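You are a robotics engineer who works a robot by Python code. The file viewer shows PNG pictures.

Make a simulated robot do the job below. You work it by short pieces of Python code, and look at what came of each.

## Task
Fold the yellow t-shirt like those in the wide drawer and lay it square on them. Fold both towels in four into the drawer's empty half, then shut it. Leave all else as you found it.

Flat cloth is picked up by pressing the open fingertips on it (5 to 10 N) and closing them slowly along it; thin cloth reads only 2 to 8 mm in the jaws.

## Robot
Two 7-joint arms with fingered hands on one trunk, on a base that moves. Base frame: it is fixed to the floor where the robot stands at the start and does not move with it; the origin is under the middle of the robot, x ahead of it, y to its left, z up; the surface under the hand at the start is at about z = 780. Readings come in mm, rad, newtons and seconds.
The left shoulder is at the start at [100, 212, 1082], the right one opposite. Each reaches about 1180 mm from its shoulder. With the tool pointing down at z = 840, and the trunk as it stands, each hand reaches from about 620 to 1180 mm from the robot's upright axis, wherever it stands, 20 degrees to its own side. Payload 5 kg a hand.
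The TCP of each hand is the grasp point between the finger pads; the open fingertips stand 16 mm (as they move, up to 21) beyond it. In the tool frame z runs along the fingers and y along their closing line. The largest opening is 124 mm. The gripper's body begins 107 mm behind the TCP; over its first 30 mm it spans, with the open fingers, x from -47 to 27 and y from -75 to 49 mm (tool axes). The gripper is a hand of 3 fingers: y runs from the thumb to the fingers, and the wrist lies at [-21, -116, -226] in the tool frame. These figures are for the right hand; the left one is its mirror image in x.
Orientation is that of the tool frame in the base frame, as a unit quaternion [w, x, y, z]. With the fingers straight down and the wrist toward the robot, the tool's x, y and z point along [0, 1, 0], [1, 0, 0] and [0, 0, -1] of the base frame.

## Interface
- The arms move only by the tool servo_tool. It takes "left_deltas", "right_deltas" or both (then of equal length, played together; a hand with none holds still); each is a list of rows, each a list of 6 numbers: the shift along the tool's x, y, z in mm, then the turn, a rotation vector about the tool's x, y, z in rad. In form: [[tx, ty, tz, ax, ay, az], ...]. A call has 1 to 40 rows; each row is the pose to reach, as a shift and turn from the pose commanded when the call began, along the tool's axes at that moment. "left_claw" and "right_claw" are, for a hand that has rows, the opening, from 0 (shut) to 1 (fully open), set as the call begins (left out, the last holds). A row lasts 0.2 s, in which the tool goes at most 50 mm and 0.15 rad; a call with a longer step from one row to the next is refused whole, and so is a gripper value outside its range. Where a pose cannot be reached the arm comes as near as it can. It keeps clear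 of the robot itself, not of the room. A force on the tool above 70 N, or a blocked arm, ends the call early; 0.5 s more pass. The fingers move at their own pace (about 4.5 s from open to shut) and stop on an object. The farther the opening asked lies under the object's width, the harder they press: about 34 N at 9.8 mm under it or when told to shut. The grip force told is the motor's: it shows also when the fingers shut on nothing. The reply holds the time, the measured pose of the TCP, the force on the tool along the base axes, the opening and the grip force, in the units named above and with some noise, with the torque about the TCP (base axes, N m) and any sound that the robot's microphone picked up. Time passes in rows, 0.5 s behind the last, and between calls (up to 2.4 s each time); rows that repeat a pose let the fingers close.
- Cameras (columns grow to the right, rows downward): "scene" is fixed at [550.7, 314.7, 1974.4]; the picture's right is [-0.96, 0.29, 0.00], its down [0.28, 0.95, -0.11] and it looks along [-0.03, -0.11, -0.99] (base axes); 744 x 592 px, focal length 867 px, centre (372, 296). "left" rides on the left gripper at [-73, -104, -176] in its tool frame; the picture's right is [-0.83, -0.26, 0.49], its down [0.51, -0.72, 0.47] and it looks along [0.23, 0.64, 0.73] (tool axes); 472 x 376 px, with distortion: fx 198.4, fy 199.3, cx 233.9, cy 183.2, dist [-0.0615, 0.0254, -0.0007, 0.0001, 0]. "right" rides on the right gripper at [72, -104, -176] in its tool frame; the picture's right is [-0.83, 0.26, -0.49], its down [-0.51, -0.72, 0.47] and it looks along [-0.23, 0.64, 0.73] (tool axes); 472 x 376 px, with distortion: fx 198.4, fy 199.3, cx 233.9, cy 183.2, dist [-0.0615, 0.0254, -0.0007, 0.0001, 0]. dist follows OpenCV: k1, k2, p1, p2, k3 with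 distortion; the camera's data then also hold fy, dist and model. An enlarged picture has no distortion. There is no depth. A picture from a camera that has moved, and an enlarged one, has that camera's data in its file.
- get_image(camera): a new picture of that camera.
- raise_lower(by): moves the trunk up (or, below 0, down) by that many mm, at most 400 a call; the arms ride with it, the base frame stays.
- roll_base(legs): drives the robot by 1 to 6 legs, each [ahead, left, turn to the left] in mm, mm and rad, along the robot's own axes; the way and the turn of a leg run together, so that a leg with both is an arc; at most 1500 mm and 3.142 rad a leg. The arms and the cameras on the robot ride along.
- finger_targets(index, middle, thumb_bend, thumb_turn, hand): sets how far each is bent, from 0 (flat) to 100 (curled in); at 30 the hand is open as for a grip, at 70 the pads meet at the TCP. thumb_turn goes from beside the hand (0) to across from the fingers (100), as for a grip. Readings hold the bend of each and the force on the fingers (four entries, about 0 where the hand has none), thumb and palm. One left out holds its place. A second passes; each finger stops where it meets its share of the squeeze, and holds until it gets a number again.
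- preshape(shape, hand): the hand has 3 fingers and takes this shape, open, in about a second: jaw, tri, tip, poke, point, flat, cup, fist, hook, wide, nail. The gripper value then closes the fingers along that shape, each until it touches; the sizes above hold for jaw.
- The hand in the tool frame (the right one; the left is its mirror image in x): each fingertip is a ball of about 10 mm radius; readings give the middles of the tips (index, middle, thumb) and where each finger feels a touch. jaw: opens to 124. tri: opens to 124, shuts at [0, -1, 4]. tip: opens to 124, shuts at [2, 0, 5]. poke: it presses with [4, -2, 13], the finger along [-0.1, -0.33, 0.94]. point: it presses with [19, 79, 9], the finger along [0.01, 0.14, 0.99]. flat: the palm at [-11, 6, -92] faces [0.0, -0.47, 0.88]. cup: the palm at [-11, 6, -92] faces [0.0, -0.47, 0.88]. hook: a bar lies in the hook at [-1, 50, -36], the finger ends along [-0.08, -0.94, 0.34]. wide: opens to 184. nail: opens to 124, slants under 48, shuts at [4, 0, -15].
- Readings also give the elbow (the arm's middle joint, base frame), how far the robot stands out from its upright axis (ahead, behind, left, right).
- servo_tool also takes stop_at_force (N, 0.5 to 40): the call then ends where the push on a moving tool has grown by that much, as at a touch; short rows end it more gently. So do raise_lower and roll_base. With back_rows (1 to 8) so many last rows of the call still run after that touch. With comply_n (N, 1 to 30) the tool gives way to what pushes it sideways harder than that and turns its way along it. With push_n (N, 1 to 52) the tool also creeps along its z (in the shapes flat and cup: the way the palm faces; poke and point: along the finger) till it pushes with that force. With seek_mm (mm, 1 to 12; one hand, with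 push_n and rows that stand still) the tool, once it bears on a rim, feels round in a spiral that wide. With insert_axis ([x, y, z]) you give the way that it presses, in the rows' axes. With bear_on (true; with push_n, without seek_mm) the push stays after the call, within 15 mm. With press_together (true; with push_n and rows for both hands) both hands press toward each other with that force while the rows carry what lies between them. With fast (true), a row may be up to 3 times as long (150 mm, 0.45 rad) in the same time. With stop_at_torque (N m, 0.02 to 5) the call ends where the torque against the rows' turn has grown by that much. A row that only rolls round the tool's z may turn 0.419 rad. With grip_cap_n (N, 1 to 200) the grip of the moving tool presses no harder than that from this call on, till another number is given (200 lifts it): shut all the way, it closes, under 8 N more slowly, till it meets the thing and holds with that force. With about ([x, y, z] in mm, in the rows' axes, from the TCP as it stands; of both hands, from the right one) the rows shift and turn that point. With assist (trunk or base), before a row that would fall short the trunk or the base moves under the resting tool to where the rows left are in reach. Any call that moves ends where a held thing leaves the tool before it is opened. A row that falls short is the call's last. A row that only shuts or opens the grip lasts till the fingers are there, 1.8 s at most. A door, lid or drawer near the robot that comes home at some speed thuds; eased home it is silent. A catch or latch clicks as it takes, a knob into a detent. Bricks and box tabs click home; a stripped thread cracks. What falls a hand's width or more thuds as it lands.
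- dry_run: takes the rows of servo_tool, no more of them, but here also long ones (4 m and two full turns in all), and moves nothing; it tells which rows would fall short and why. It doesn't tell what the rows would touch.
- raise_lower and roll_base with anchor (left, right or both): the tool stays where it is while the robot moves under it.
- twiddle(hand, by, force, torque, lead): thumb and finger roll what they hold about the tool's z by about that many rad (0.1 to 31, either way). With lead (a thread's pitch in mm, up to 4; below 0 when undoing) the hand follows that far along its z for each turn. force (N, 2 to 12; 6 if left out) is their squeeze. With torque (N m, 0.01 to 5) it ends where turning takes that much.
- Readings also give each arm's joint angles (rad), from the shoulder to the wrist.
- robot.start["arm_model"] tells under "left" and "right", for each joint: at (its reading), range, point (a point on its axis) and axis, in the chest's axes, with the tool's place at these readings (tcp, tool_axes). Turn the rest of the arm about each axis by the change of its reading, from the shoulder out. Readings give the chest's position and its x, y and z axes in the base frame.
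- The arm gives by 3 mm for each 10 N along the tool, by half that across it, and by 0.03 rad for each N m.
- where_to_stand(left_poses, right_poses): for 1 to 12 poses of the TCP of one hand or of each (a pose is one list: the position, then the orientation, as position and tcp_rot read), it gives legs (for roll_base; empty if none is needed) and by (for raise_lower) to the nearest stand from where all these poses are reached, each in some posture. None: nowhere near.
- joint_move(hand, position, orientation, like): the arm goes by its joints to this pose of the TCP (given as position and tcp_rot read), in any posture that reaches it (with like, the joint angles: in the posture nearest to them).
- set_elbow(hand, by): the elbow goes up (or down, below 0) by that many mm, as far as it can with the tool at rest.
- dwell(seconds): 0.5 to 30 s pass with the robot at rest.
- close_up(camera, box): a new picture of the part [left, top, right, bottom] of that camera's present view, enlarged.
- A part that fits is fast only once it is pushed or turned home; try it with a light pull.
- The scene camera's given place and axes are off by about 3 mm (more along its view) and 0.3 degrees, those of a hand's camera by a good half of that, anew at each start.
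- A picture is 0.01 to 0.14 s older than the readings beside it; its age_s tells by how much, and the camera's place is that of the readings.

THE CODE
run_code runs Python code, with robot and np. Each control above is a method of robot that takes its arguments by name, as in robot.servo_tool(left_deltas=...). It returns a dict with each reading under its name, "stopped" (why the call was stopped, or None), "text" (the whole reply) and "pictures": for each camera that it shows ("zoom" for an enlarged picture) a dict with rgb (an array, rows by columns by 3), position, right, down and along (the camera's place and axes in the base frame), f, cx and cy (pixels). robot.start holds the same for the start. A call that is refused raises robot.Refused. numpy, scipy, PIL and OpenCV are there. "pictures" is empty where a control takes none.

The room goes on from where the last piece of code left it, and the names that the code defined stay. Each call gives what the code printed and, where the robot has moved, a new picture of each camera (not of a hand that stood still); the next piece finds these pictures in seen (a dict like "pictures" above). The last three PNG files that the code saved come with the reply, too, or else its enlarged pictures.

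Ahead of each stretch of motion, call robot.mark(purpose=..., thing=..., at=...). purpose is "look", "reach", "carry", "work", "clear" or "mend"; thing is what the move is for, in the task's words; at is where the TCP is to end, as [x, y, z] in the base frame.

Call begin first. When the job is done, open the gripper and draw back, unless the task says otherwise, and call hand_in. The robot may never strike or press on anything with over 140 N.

Request:
begin()

```text
The code runs in /workdir/runs/start0.
clock: 0.0
left_position: [499.4, 491.7, 899.0]
left_tcp_rot: [0.0, 0.705, 0.709, 0.001]
left_force: [0.0, 0.0, 0.0]
left_torque: [0.0, 0.0, 0.0]
left_opening: 123.8
left_finger_force: 0.1
left_shape: jaw
left_bend: [30.0, 30.0, 30.0, 97.0]
left_finger forces: [0.0, 0.1, 0.1, 0.0, 0.1, 0.1]
left_fingertips: [[-8.5, 70.6, 3.2], [15.6, 71.7, 4.7], [0.2, -71.7, 1.7]]
left_joint angles: [0.253, 1.045, 0.84, 2.368, 1.206, -1.59, 0.37]
left_elbow: [42.1, 638.9, 872.1]
right_position: [666.3, 45.9, 988.7]
right_tcp_rot: [-0.001, 0.707, 0.707, -0.001]
right_force: [0.0, 0.0, 0.0]
right_torque: [0.0, 0.0, 0.0]
right_opening: 123.8
right_finger_force: 0.0
right_shape: jaw
right_bend: [30.0, 30.0, 30.0, 97.0]
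right_finger forces: [0.0, 0.0, 0.0, 0.0, 0.1, 0.0]
right_fingertips: [[8.4, 71.4, 4.5], [-16.1, 72.4, 5.1], [-0.1, -71.7, 2.0]]
right_joint angles: [2.356, 0.51, -1.428, 2.086, 1.147, -1.684, 1.522]
right_elbow: [528.9, -414.0, 1153.2]
trunk travel left (down, up): [-271.0, 292.0]
robot x, y, heading: [1.1, -1.2, 0.003]
stands out: [760.0, 300.0, 730.0, 490.0]
chest position: [83.8, 0.1, 1094.3]
chest axes: [[0.8054, -0.0001, -0.5927], [0.0001, 1.0, 0.0], [0.5927, 0.0, 0.8054]]
at 0 s; pictures: scene, right, left
```

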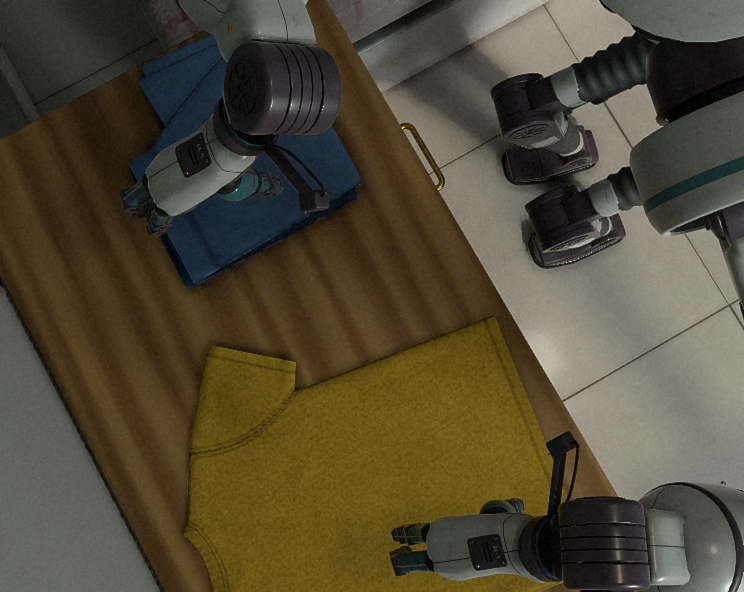

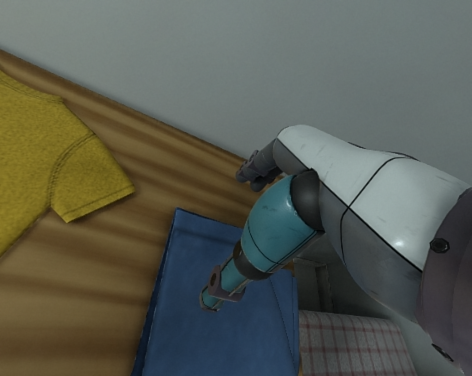

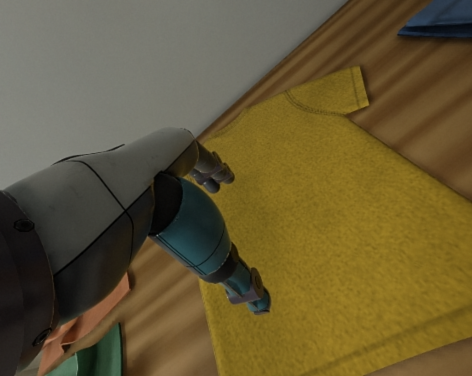

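```python
import numpy as np, cv2, json
from PIL import Image
s=robot.start
print(s.keys())
for k,v in s['pictures'].items():
    print(k,{a:(b if a!='rgb' else b.shape) for a,b in v.items()})
print(s['arm_model'])
def save(p,name,scale=2,gamma=0.7):
    im=p['rgb'] if isinstance(p,dict) else p
    im=(255*(im/255.)**gamma).astype(np.uint8)
    im=cv2.resize(im,None,fx=scale,fy=scale,interpolation=cv2.INTER_CUBIC)
    Image.fromarray(im).save(name)
save(s['pictures']['scene'],'a.png',2)
save(s['pictures']['right'],'b.png',3)
save(s['pictures']['left'],'c.png',3)
```

```text
dict_keys(['stopped', 'text', 'clock', 'left_position', 'left_tcp_rot', 'left_force', 'left_torque', 'left_opening', 'left_finger_force', 'left_shape', 'left_bend', 'left_finger forces', 'left_fingertips', 'left_joint angles', 'left_elbow', 'right_position', 'right_tcp_rot', 'right_force', 'right_torque', 'right_opening', 'right_finger_force', 'right_shape', 'right_bend', 'right_finger forces', 'right_fingertips', 'right_joint angles', 'right_elbow', 'trunk travel left (down, up)', 'robot x, y, heading', 'stands out', 'chest position', 'chest axes', 'pictures', 'arm_model'])
scene {'position': array([ 550.7,  314.7, 1974.4]), 'right': array([-0.9582,  0.2862,  0.    ]), 'down': array([ 0.2843,  0.952 , -0.1134]), 'along': array([-0.0324, -0.1086, -0.9936]), 'f': 867.0, 'cx': 372.0, 'cy': 296.0, 'age_s': 0.017, 'rgb': (592, 744, 3)}
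right {'position': array([ 562.5,  119.6, 1165.7]), 'right': array([ 0.2641, -0.8302,  0.4909]), 'down': array([-0.7233, -0.5072, -0.4686]), 'along': array([ 0.6381, -0.2313, -0.7344]), 'f': 198.4, 'cx': 233.9, 'cy': 183.2, 'fy': 199.3, 'dist': array([-0.0615,  0.0254, -0.0007,  0.0001,  0.    ]), 'model': 'radial', 'age_s': 0.037, 'rgb': (376, 472, 3)}
left {'position': array([ 395.4,  417.2, 1075.3]), 'right': array([-0.2564, -0.8307, -0.4942]), 'down': array([-0.7238,  0.5039, -0.4714]), 'along': array([ 0.6406,  0.2368, -0.7304]), 'f': 198.4, 'cx': 233.9, 'cy': 183.2, 'fy': 199.3, 'dist': array([-0.0615,  0.0254, -0.0007,  0.0001,  0.    ]), 'model': 'radial', 'age_s': 0.043, 'rgb': (376, 472, 3)}
{'left': {'at': [0.25342, 1.04563, 0.83915, 2.36841, 1.2055, -1.58965, 0.36984], 'range': [[-1.15192, 2.96706], [-0.40143, 2.56563], [-2.56563, 2.56563], [0.03491, 2.51327], [-2.86234, 2.86234], [-2.00713, 2.00713], [-3.00197, 3.00197]], 'point': [[20.0, 127.9, 0.0], [20.0, 211.7, 0.0], [38.0, 335.9, -69.6], [97.6, 639.1, -203.8], [148.4, 619.7, -68.5], [223.2, 511.9, 201.6], [275.9, 512.2, 186.0]], 'axis': [[0.0, -1.0, 0.0], [0.9681, 0.0, 0.2507], [-0.1257, -0.8653, 0.4853], [0.8652, -0.3349, -0.3731], [-0.2491, 0.3588, -0.8996], [-0.0974, -0.9334, -0.3453], [-0.9587, -0.0051, 0.2844]], 'slides': [False, False, False, False, False, False, False], 'tcp': [450.5, 491.7, 89.2], 'tool_axes': [[-0.0057, 1.0, -0.0014], [0.8041, 0.0054, 0.5945], [0.5945, 0.0023, -0.8041]]}, 'right': {'at': [2.35689, 0.50894, -1.4275, 2.08619, 1.14738, -1.68494, 1.52193], 'range': [[-1.15192, 2.96706], [-0.40143, 2.56563], [-2.56563, 2.56563], [0.03491, 2.51327], [-2.86234, 2.86234], [-2.00713, 2.00713], [-3.00197, 3.00197]], 'point': [[20.0, -128.0, 0.0], [20.0, -211.7, 0.0], [108.6, -281.7, 88.7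], [323.8, -413.8, 311.5], [333.8, -273.5, 349.9], [305.1, 24.5, 374.0], [357.8, 24.5, 358.1]], 'axis': [[0.0, -1.0, 0.0], [0.7076, 0.0, -0.7066], [0.6171, -0.4872, 0.6179], [-0.7495, -0.1247, 0.6501], [-0.0956, 0.9922, 0.0801], [0.2892, -0.0493, 0.956], [0.9572, 0.0007, -0.2895]], 'slides': [False, False, False, False, False, False, False], 'tcp': [531.7, 46.0, 260.3], 'tool_axes': [[-0.0006, 1.0, 0.0006], [0.8073, 0.0001, 0.5902], [0.5902, 0.0008, -0.8073]]}}
at 0 s; pictures: a.png, b.png, c.png
```

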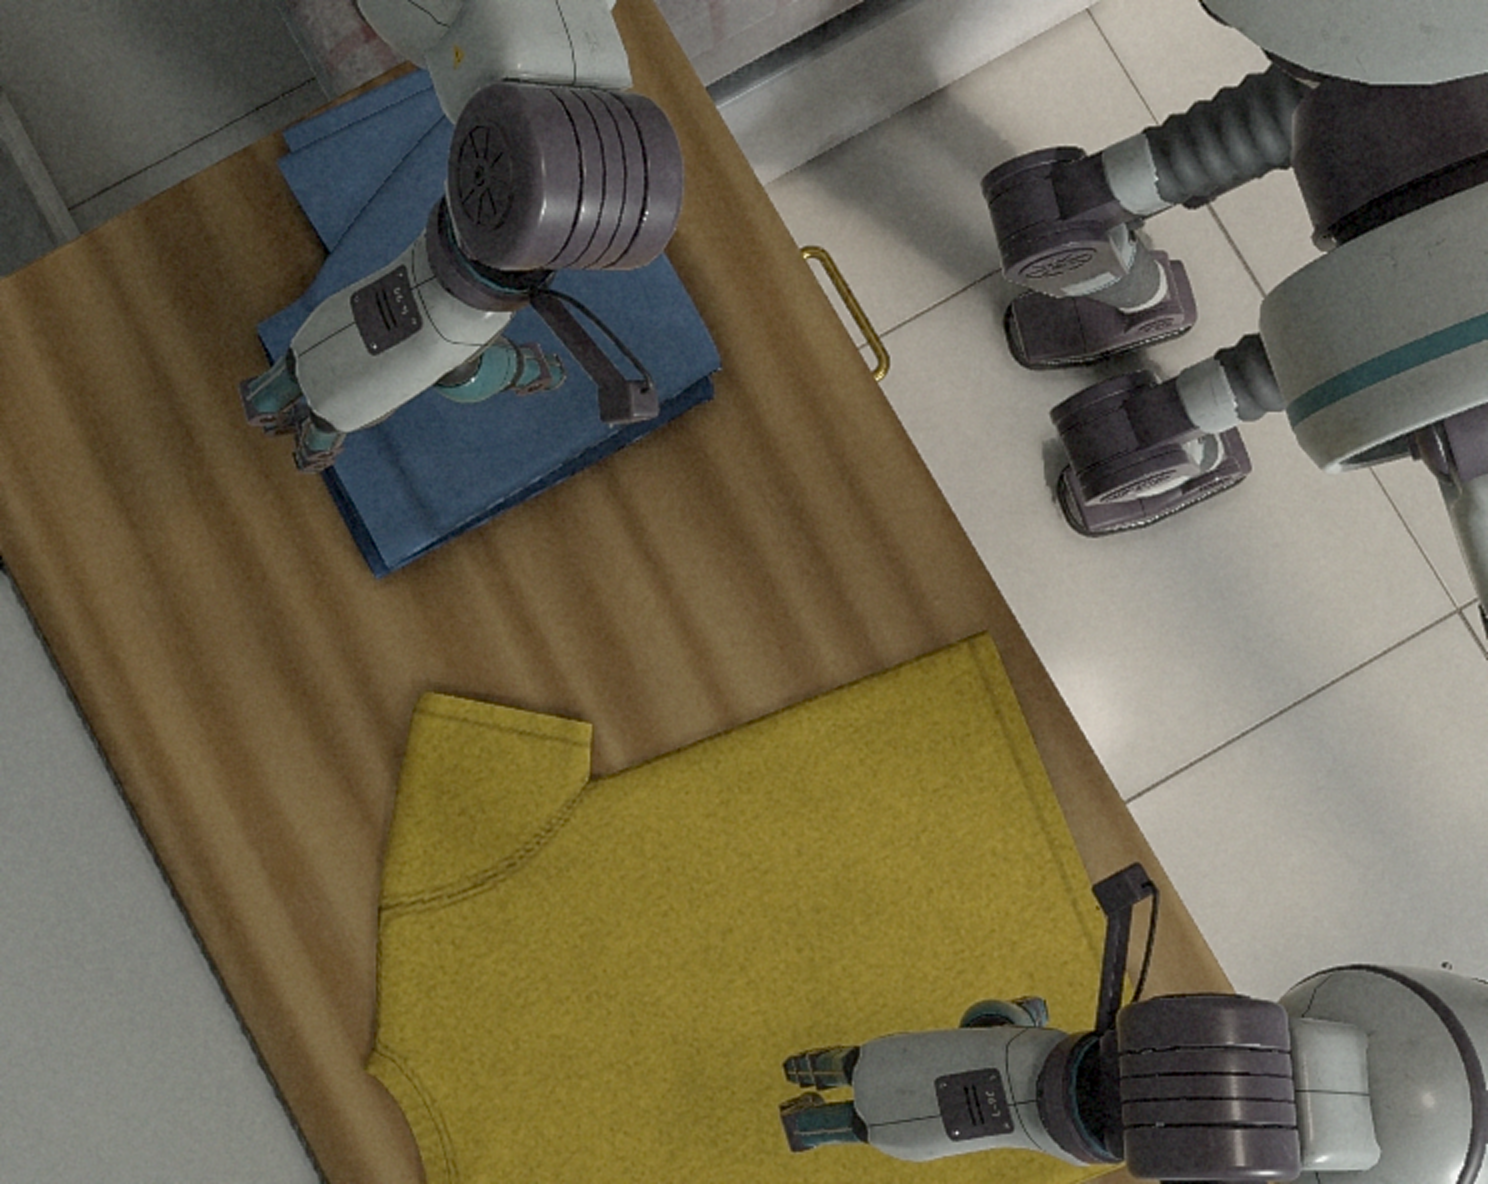

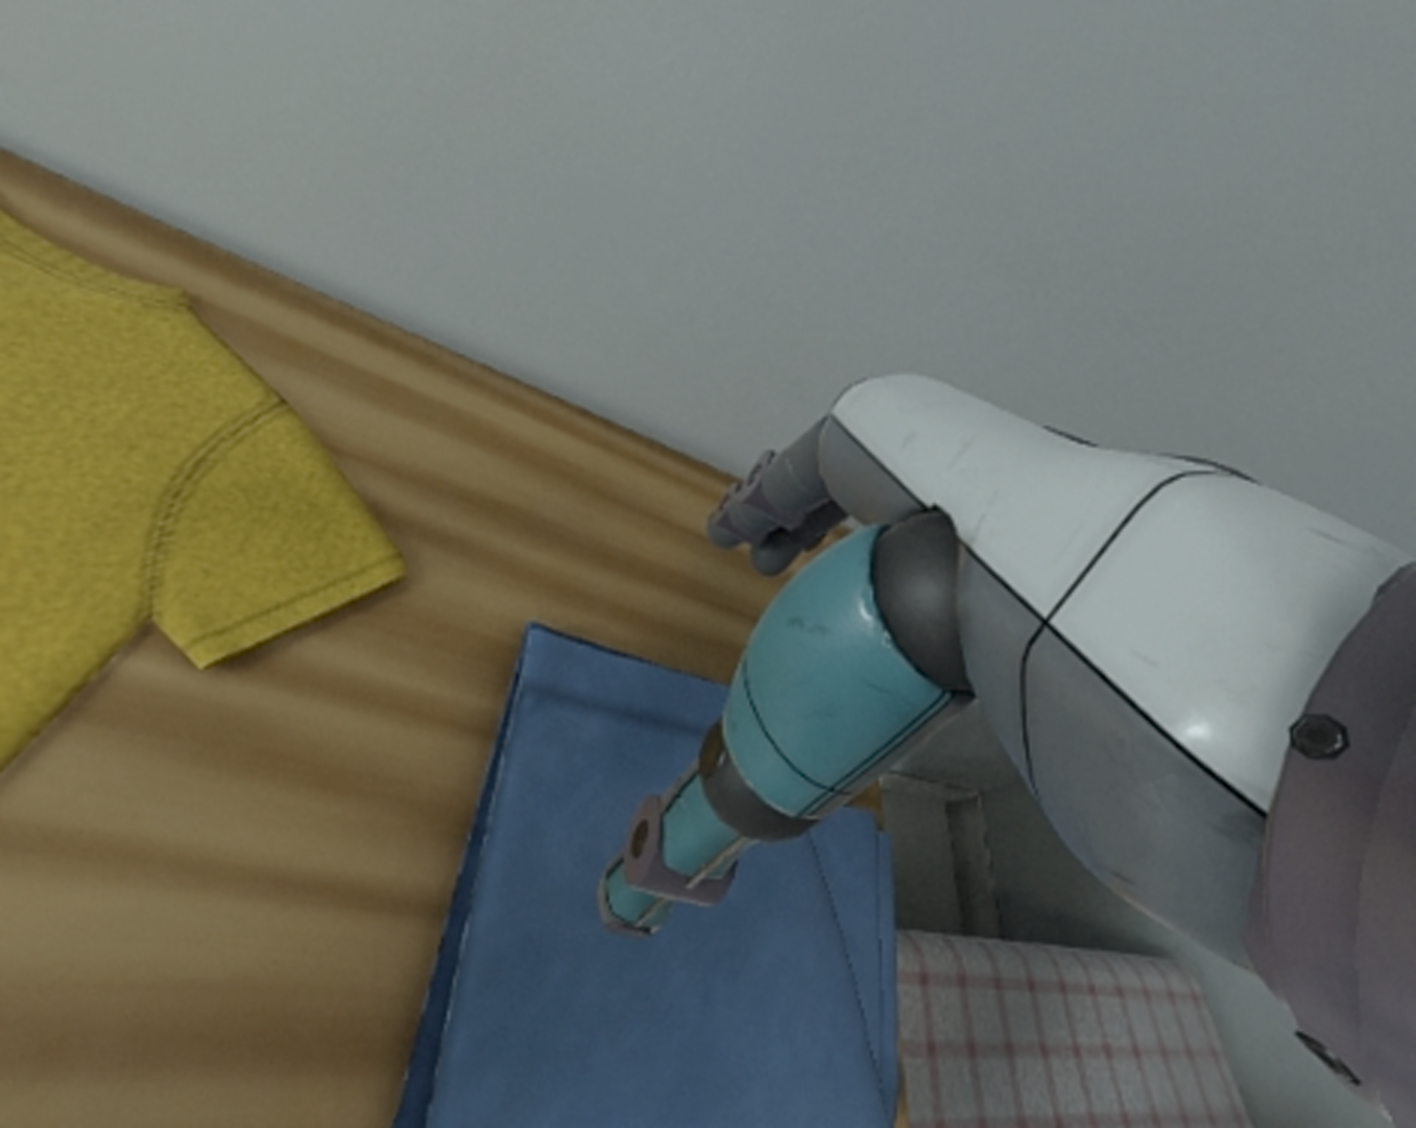

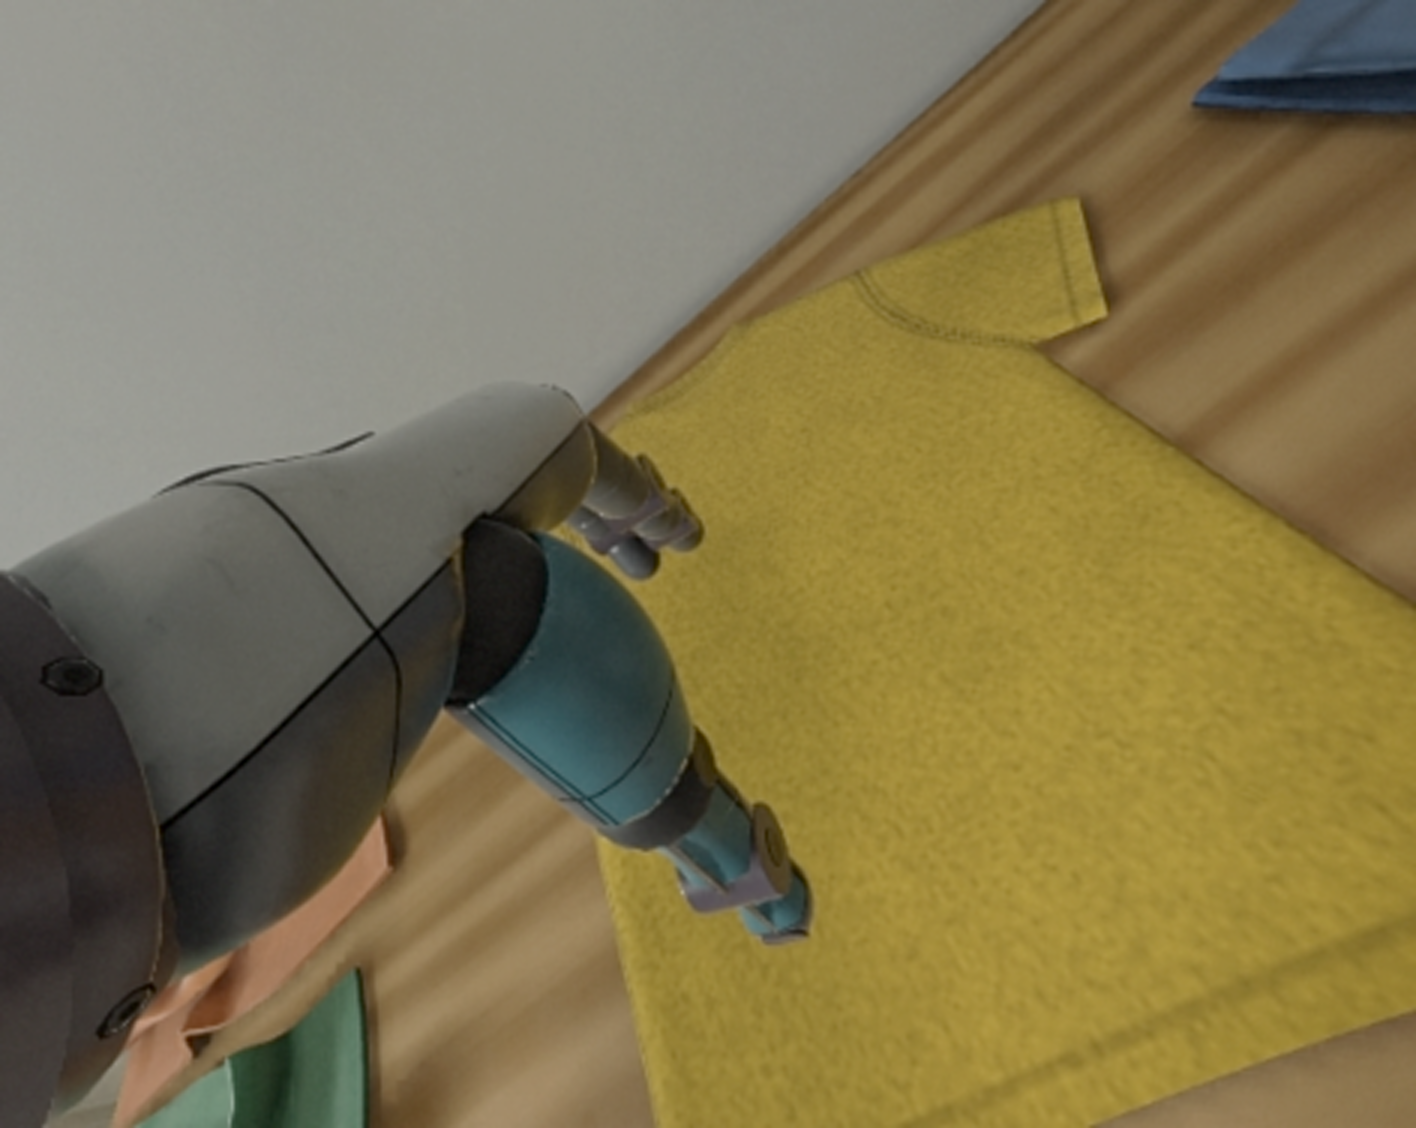

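```python
from scipy.spatial.transform import Rotation as Rot, Slerp
def proj(p,P):
    P=np.asarray(P,float); d=P-p['position']
    x=d@p['right']; y=d@p['down']; z=d@p['along']
    z=np.where(z>1e-3,z,np.nan)
    x=x/z;y=y/z
    if p.get('dist') is not None:
        k1,k2,p1,p2,k3=p['dist']; r2=x*x+y*y
        rad=1+k1*r2+k2*r2*r2+k3*r2**3
        x,y=x*rad+2*p1*x*y+p2*(r2+2*x*x), y*rad+p1*(r2+2*y*y)+2*p2*x*y
    return np.stack([p['f']*x+p['cx'],p.get('fy',p['f'])*y+p['cy']],-1)
def ray(p,u,v):
    K=np.array([[p['f'],0,p['cx']],[0,p.get('fy',p['f']),p['cy']],[0,0,1.]])
    D=np.array(p['dist'],float) if p.get('dist') is not None else np.zeros(5)
    x,y=cv2.undistortPointsIter(np.array([[[u,v]]],float),K,D,None,None,(3,50,1e-9))[0,0]
    d=x*p['right']+y*p['down']+p['along']; return d/np.linalg.norm(d)
def unproj(p,u,v,z=780):
    d=ray(p,u,v); return p['position']+d*(z-p['position'][2])/d[2]
def tri(obs):
    A=np.zeros((3,3));b=np.zeros(3)
    for p,u,v in obs:
        d=ray(p,u,v);M=np.eye(3)-np.outer(d,d);A+=M;b+=M@p['position']
    X=np.linalg.solve(A,b)
    return X,[np.round(proj(p,X)-[u,v],1) for p,u,v in obs]
def ortho(p,xr,yr,z=780,res=1.0,ang=0,org=(0,0),grid=100,gamma=0.7,name=None):
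    # picture: up = +x', left = +y'
    xs=np.arange(xr[1],xr[0],-res); ys=np.arange(yr[1],yr[0],-res)
    Y,X=np.meshgrid(ys,xs)
    c,s_=np.cos(ang),np.sin(ang)
    P=np.stack([org[0]+c*X-s_*Y,org[1]+s_*X+c*Y,np.full_like(X,z,dtype=float)],-1)
    uv=np.nan_to_num(proj(p,P),nan=-1e4).astype(np.float32)
    im=cv2.remap(p['rgb'],uv[...,0],uv[...,1],cv2.INTER_CUBIC)
    im=(255*(im/255.)**gamma).astype(np.uint8)
    if grid:
        ov=im.copy()
        for x in np.arange(np.ceil(xr[0]/grid)*grid,xr[1],grid):
            r=int(round((xr[1]-x)/res)); cv2.line(ov,(0,r),(im.shape[1],r),(255,255,255),1); cv2.putText(im,str(int(x)),(2,r-2),0,0.45,(255,0,0),1);cv2.putText(ov,str(int(x)),(2,r-2),0,0.45,(255,0,0),1)
        for y in np.arange(np.ceil(yr[0]/grid)*grid,yr[1],grid):
            r=int(round((yr[1]-y)/res)); cv2.line(ov,(r,0),(r,im.shape[0]),(255,255,255),1); cv2.putText(im,str(int(y)),(r+2,12),0,0.45,(255,0,0),1);cv2.putText(ov,str(int(y)),(r+2,12),0,0.45,(255,0,0),1)
        im=cv2.addWeighted(im,0.72,ov,0.28,0)
    if name: Image.fromarray(im).save(name)
    return im
P0=s['pictures']
ortho(P0['scene'],(0,1200),(-400,1300),res=1.25,name='a.png')
ortho(P0['left'],(0,1200),(-400,1300),res=1.25,name='b.png')
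ortho(P0['right'],(0,1200),(-400,1300),res=1.25,name='c.png')
sc=P0['scene']
for n,(u,v) in dict(front1=(654/2,0),front2=(1236/2,987/2),back1=(0,560/2),back2=(322/2,1184/2),end1=(0,280/2),end2=(420/2,66/2),hemR=(989/2,632/2),armpit=(592/2,780/2),sl1=(592/2,723/2),sl2=(424/2,692/2),sh=(380/2,906/2),neck=(368/2,1072/2)).items():
    print(n,unproj(sc,u,v).round(0))
print(tri([(sc,424/2,692/2),(P0['right'],403/3,572/3),(P0['left'],1079/3,198/3)]))
print(tri([(sc,592/2,723/2),(P0['right'],201/3,667/3),(P0['left'],1108/3,315/3)]))
```

```text
front1 [ 451. -246.  780.]
front2 [270. 537. 780.]
back1 [1001.   15.  780.]
back2 [895. 485. 780.]
end1 [ 953. -180.  780.]
end2 [ 626. -247.  780.]
hemR [357. 259. 780.]
armpit [649. 279. 780.]
sl1 [638. 241. 780.]
sl2 [743. 187. 780.]
sh [810. 319. 780.]
neck [847. 423. 780.]
(array([742.36004414, 185.87628448, 784.11129439]), [array([-0.6, -1.3]), array([-0.7,  0.3]), array([-0.9,  0.1])])
(array([639.50106547, 238.87458683, 786.36210636]), [array([-2.1, -1.3]), array([-2.3,  0.3]), array([-0.1,  0.5])])
at 0 s; pictures: a.png, b.png, c.png
```

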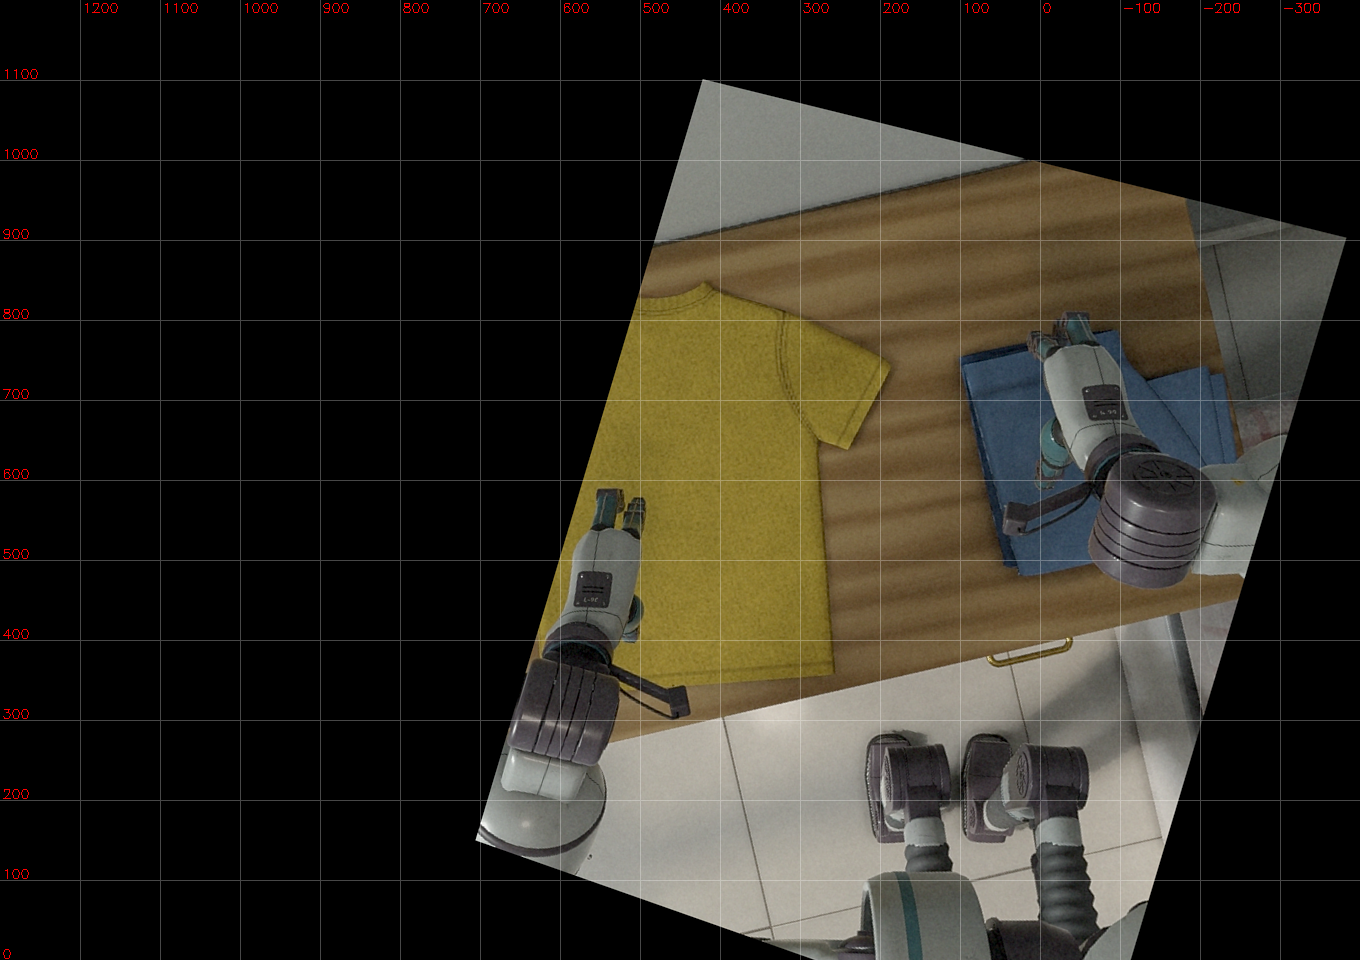

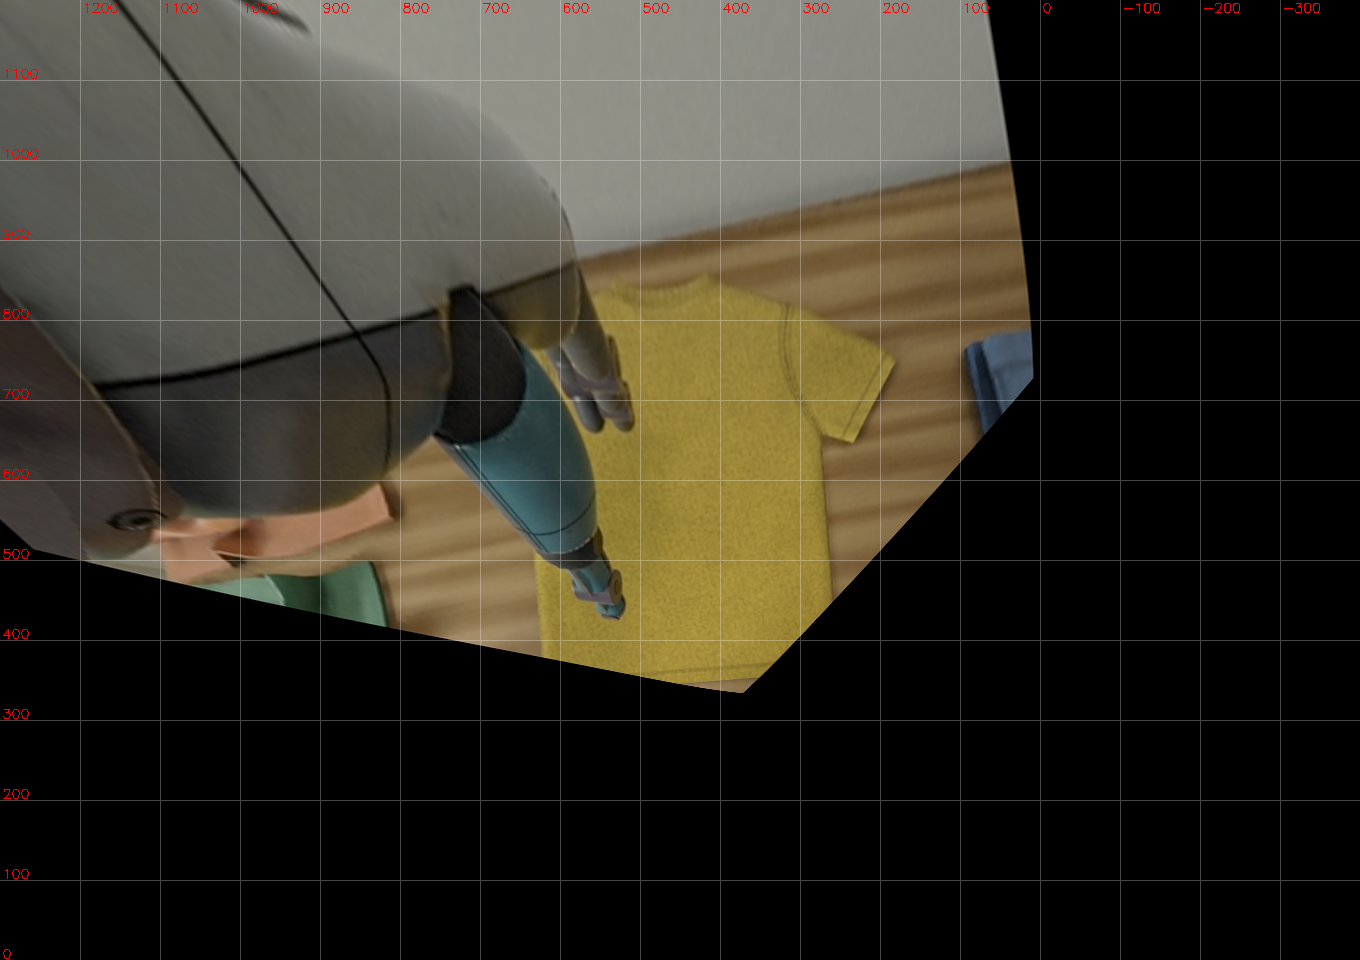

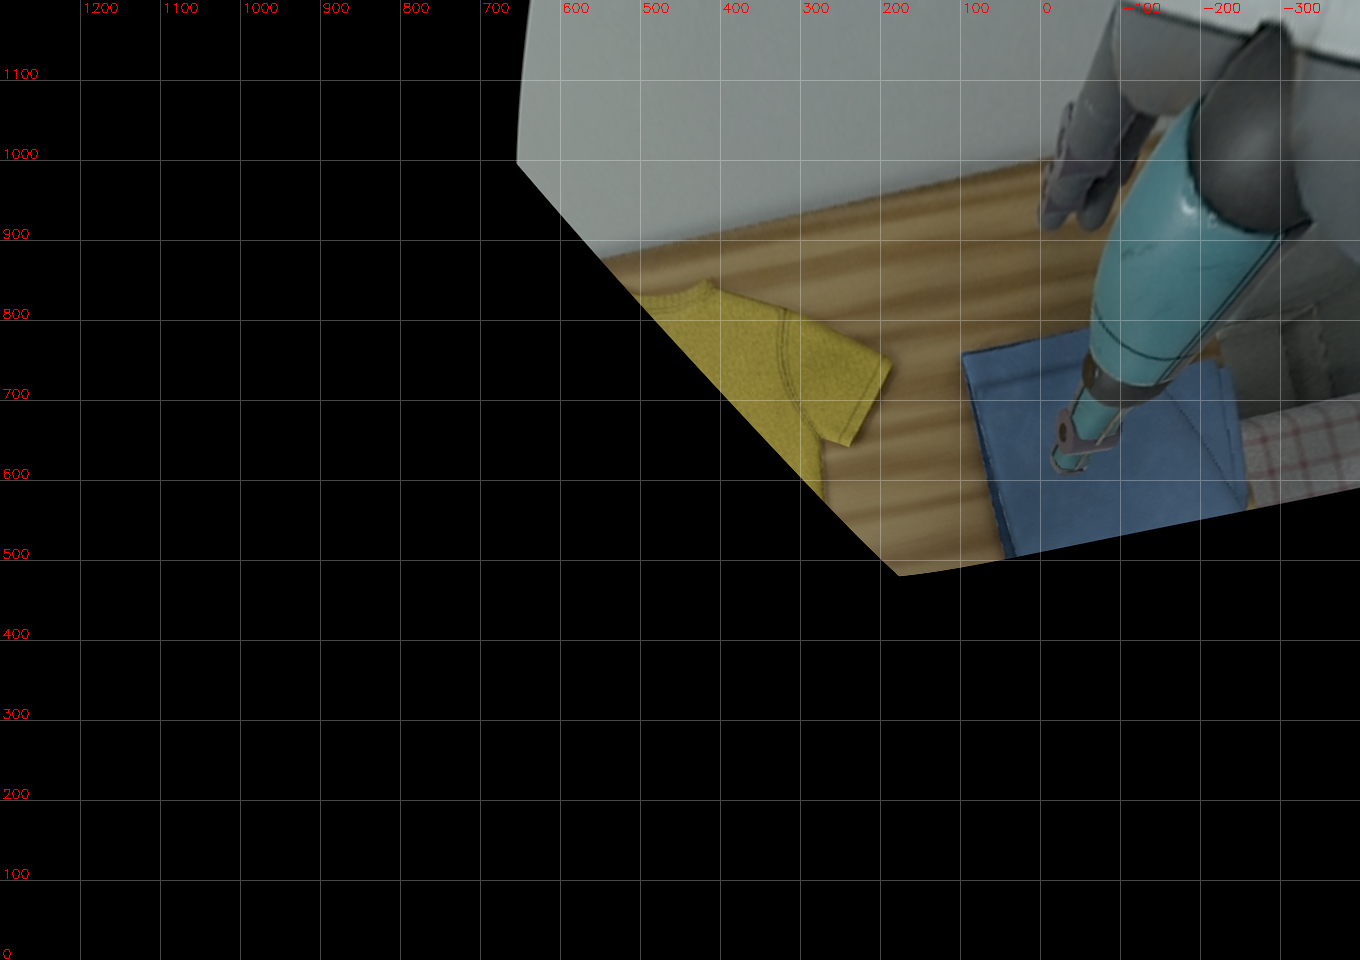

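```python
r=robot.close_up(camera='scene',box=[340,40,520,220]); save(r['pictures']['zoom'],'a.png',1.5); print(r['text'], r['pictures']['zoom']['rgb'].shape)
r=robot.close_up(camera='scene',box=[520,400,744,592]); save(r['pictures']['zoom'],'b.png',1.5)
r=robot.close_up(camera='left',box=[0,250,160,376]); save(r['pictures']['zoom'],'c.png',2); print(r['pictures']['zoom']['rgb'].shape)
```

```text
3.29 times; it has an f, cx and cy of its own (592, 744, 3)
(376, 472, 3)
at 0 s; pictures: a.png, b.png, c.png
```

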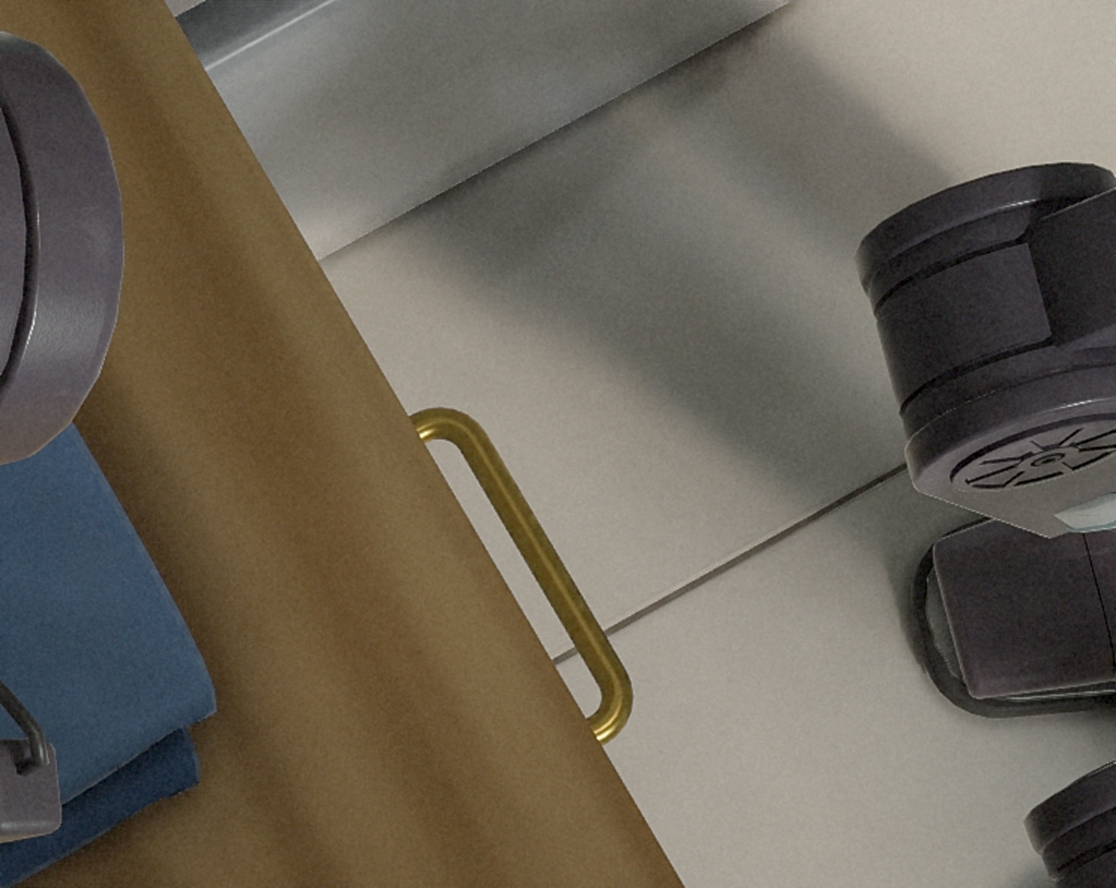

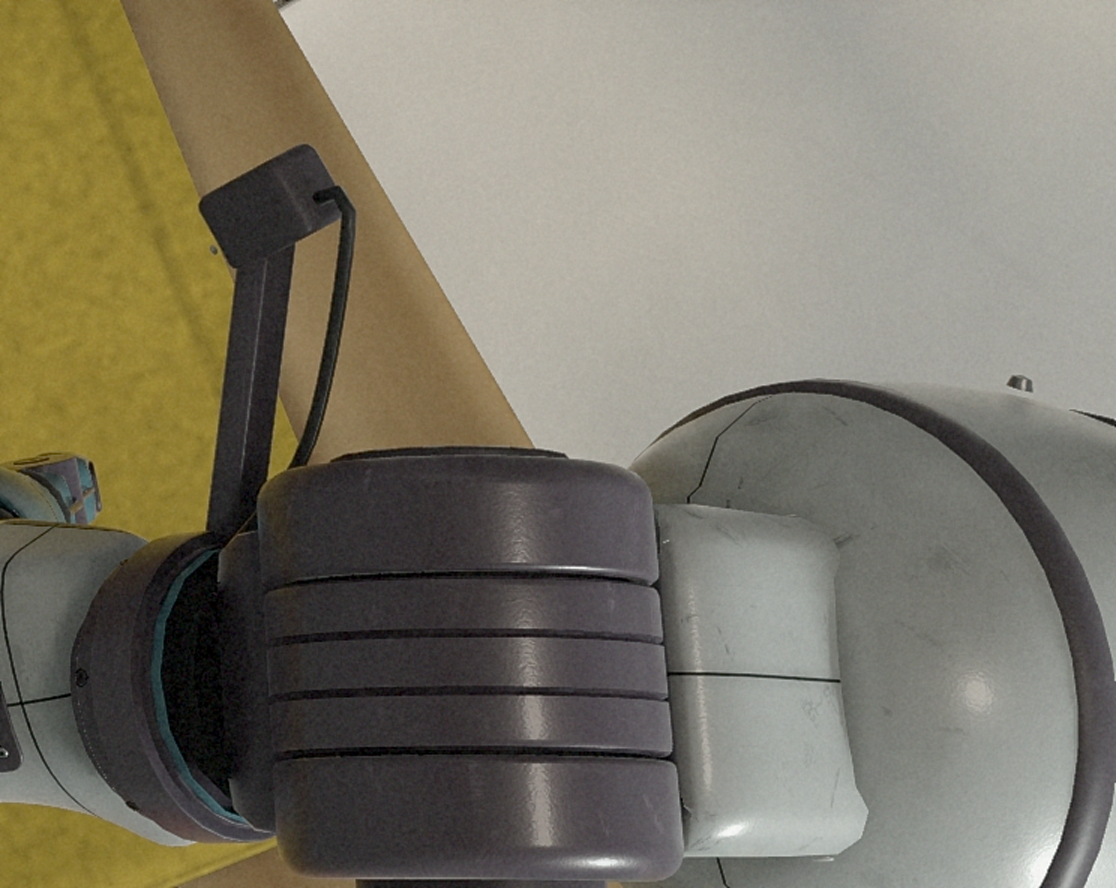

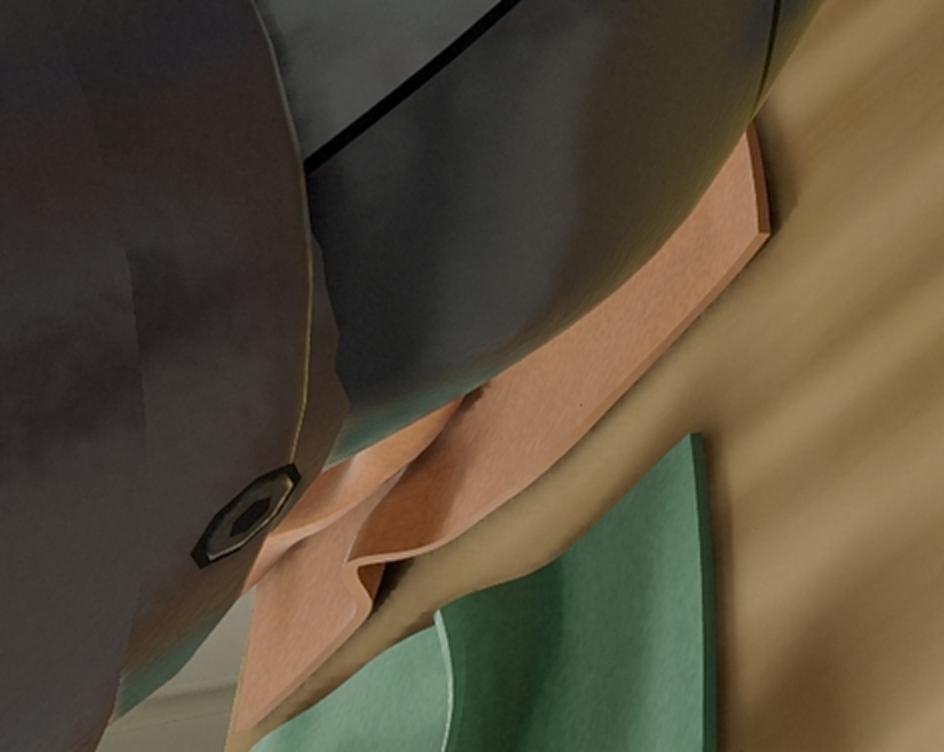

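```python
# fit dresser front edge in scene picture
im=sc['rgb'].astype(float)
pts=[]
for v in list(range(100,115,5))+list(range(200,480,10)):
    u0=int(327+(618-327)*v/493.5)
    seg=im[v,u0-8:u0+9,2]
    g=np.abs(np.diff(seg)); k=np.argmax(g); w=g[max(k-1,0):k+2]; kk=(np.arange(max(k-1,0),max(k-1,0)+len(w))*w).sum()/w.sum()
    pts.append(unproj(sc,u0-8+kk+0.5,v,780))
pts=np.array(pts); a,b=np.polyfit(pts[:,1],pts[:,0],1); TH=np.arctan(-a); print(TH,np.degrees(TH),b*np.cos(TH))
RD=Rot.from_euler('z',TH).as_matrix()
def W(u,v,z): return RD@np.array([u,v,z],float)
def D(p): return RD.T@np.array(p,float)
for n,(u,v) in dict(back1=(0,560/2),back2=(322/2,1184/2),end1=(0,280/2),end2=(420/2,66/2),hemR=(989/2,632/2),armpit=(592/2,780/2),sl1=(592/2,723/2),sl2=(424/2,692/2),sh=(380/2,906/2),neck=(368/2,1072/2)).items():
    print(n,D(unproj(sc,u,v,783)).round(0))
print([m for m in dir(robot) if not m.startswith('_')])
print(s['text'][:300])
```

```text
0.2264699434709894 12.975771947454026 385.4545658835272
back1 [ 977. -209.  783.]
back2 [980. 271. 783.]
end1 [ 887. -387.  783.]
end2 [ 555. -380.  783.]
hemR [407. 172. 783.]
armpit [694. 126. 783.]
sl1 [675.  92. 783.]
sl2 [765.  16. 783.]
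sh [860. 129. 783.]
neck [919. 222. 783.]
['Refused', 'start']
clock: 0.0
left_position: [499.4, 491.7, 899.0]
left_tcp_rot: [0.0, 0.705, 0.709, 0.001]
left_force: [0.0, 0.0, 0.0]
left_torque: [0.0, 0.0, 0.0]
left_opening: 123.8
left_finger_force: 0.1
left_shape: jaw
left_bend: [30.0, 30.0, 30.0, 97.0]
left_finger forces: [0.0, 0.1, 0.1, 0.0, 0.1, 0.1]
left_fin
at 0 s; pictures: none, as the robot has not moved
```

```python
ST={}
def upd(r):
    for k,v in r.items():
        if k not in('pictures','text'): ST[k]=v
    return r
upd(robot.start)
def q2R(q): return Rot.from_quat([q[1],q[2],q[3],q[0]]).as_matrix()
def R2q(R):
    q=Rot.from_matrix(R).as_quat(); return [float(q[3]),float(q[0]),float(q[1]),float(q[2])]
def pose(h): return D(ST[h+'_position']), RD.T@q2R(ST[h+'_tcp_rot'])
def basepose():
    x,y,t=ST['robot x, y, heading']; d=D([x,y,0]); return d[0],d[1],t-TH
def show(r=None):
    if r is not None: print('stopped:',r.get('stopped'), '| sound:',[ (k,v) for k,v in r.items() if 'sound' in k or 'hear' in k])
    for h in('left','right'):
        p,R=pose(h)
        print(h,'p',p.round(1),'z',R[:,2].round(2),'y',R[:,1].round(2),'F',D(ST[h+'_force']).round(1),'open',ST[h+'_opening'],'grip',ST[h+'_finger_force'],'elb',D(ST[h+'_elbow']).round(0),'q',np.round(ST[h+'_joint angles'],2))
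    print('base',np.round(basepose(),3),'chest',D(ST['chest position']).round(0),'trunk',ST['trunk travel left (down, up)'],'t',ST['clock'])
def leg_to(u,v,hd=0,frm=None):
    bu,bv,bt=frm if frm is not None else basepose()
    d=np.array([[np.cos(bt),np.sin(bt)],[-np.sin(bt),np.cos(bt)]])@np.array([u-bu,v-bv]); t=hd-bt
    if abs(t)>1e-4:
        V=np.array([[np.sin(t),-(1-np.cos(t))],[1-np.cos(t),np.sin(t)]])/t; d=np.linalg.solve(V,d)
    return [float(d[0]),float(d[1]),float(t)]
def mark(purpose,thing,at): robot.mark(purpose=purpose,thing=thing,at=[round(float(a),1) for a in W(*at)])
def dortho(p,ur,vr,z=783,res=1.0,name=None,grid=100,gamma=0.7): return ortho(p,ur,vr,z,res,TH,(0,0),grid,gamma,name)
def dun(p,u,v,z=783): return D(unproj(p,u,v,z))
mark('reach','wide drawer handle',(330,570,690))
L=leg_to(-300,380,0); print(L)
r=upd(robot.roll_base(legs=[L])); show(r); print(r['text'])
```

```text
[-342.16715695581405, 346.21758336718943, 0.2234699434709894]
stopped: None | sound: []
left p [204.3 867.9 899.1] z [ 0.  0. -1.] y [ 1. -0.  0.] F [0.  0.  0.1] open 123.8 grip 0.0 elb [-252. 1018.  872.] q [ 0.25  1.04  0.84  2.37  1.21 -1.59  0.37]
right p [368.4 421.  989. ] z [-0.  0. -1.] y [ 1.   -0.01 -0.  ] F [0.2 0.1 0.1] open 123.8 grip 0.1 elb [ 228.  -38. 1153.] q [ 2.36  0.51 -1.43  2.09  1.15 -1.68  1.52]
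base [-2.97973e+02  3.76931e+02 -8.00000e-03] chest [-215.  379. 1094.] trunk [-271.0, 292.0] t 4.0
clock: 4.0
left_position: [4.2, 891.6, 899.1]
left_tcp_rot: [0.0, 0.623, 0.782, 0.001]
left_force: [0.0, 0.0, 0.1]
left_torque: [-0.01, 0.02, 0.0]
left_opening: 123.8
left_finger_force: 0.0
left_shape: jaw
left_bend: [30.0, 30.0, 30.0, 97.0]
left_finger forces: [0.0, 0.0, 0.1, 0.0, 0.1, 0.0]
left_fingertips: [[-8.5, 70.6, 3.2], [15.6, 71.7, 4.7], [0.2, -71.7, 1.7]]
left_joint angles: [0.253, 1.045, 0.84, 2.368, 1.206, -1.59, 0.37]
left_elbow: [-474.0, 935.0, 871.9]
right_position: [264.5, 493.0, 989.0]
right_tcp_rot: [-0.001, 0.625, 0.78, -0.001]
right_force: [0.2, 0.1, 0.1]
right_torque: [-0.01, 0.03, 0.01]
right_opening: 123.8
right_finger_force: 0.1
right_shape: jaw
right_bend: [30.0, 30.0, 30.0, 97.0]
right_finger forces: [0.1, 0.1, 0.0, 0.0, 0.0, 0.0]
right_fingertips: [[8.4, 71.4, 4.5], [-16.1, 72.4, 5.1], [-0.1, -71.7, 2.0]]
right_joint angles: [2.356, 0.51, -1.428, 2.086, 1.147, -1.684, 1.522]
right_elbow: [231.1, 14.0, 1153.0]
trunk travel left (down, up): [-271.0, 292.0]
robot x, y, heading: [-375.0, 300.4, 0.218]
stands out: [760.0, 300.0, 730.0, 490.0]
chest position: [-294.1, 320.9, 1094.4]
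chest axes: [[0.7862, 0.1757, -0.5925], [-0.2183, 0.9759, -0.0003], [0.5782, 0.1295, 0.8056]]
at 4 s; pictures: scene, right, left
```

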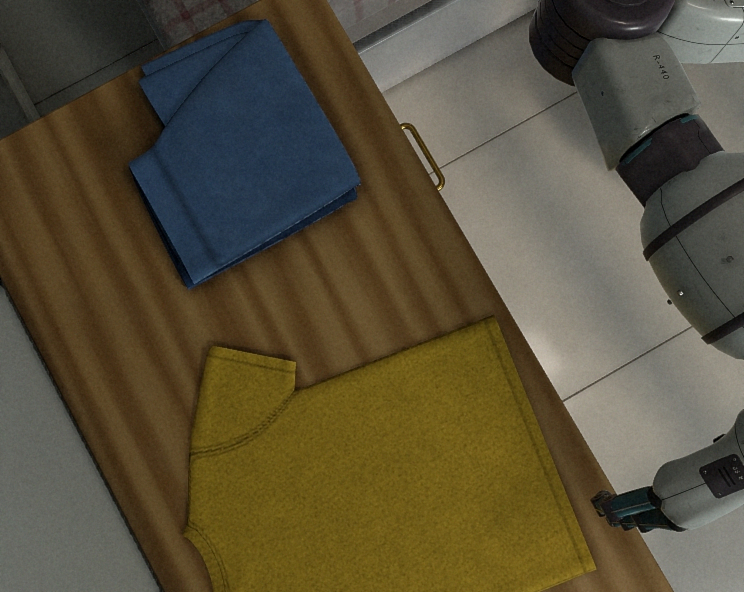

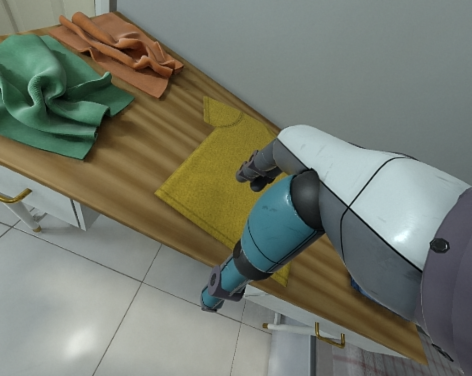

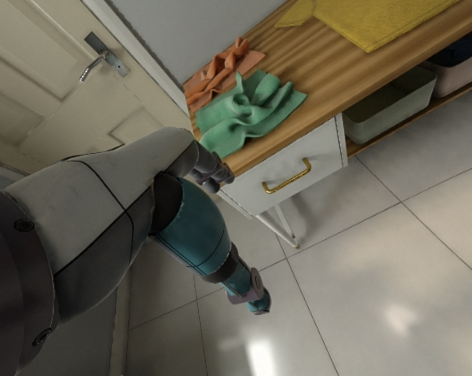

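```python
P1=dict(seen)
save(P1['right'],'a.png',3); save(P1['left'],'b.png',3)
a=dortho(P1['right'],(200,1050),(-450,1100),res=1.25); b=dortho(P1['left'],(200,1050),(-450,1100),res=1.25)
Image.fromarray(np.vstack([a,b])).save('c.png')
```

```text
at 4 s; pictures: a.png, b.png, c.png
```

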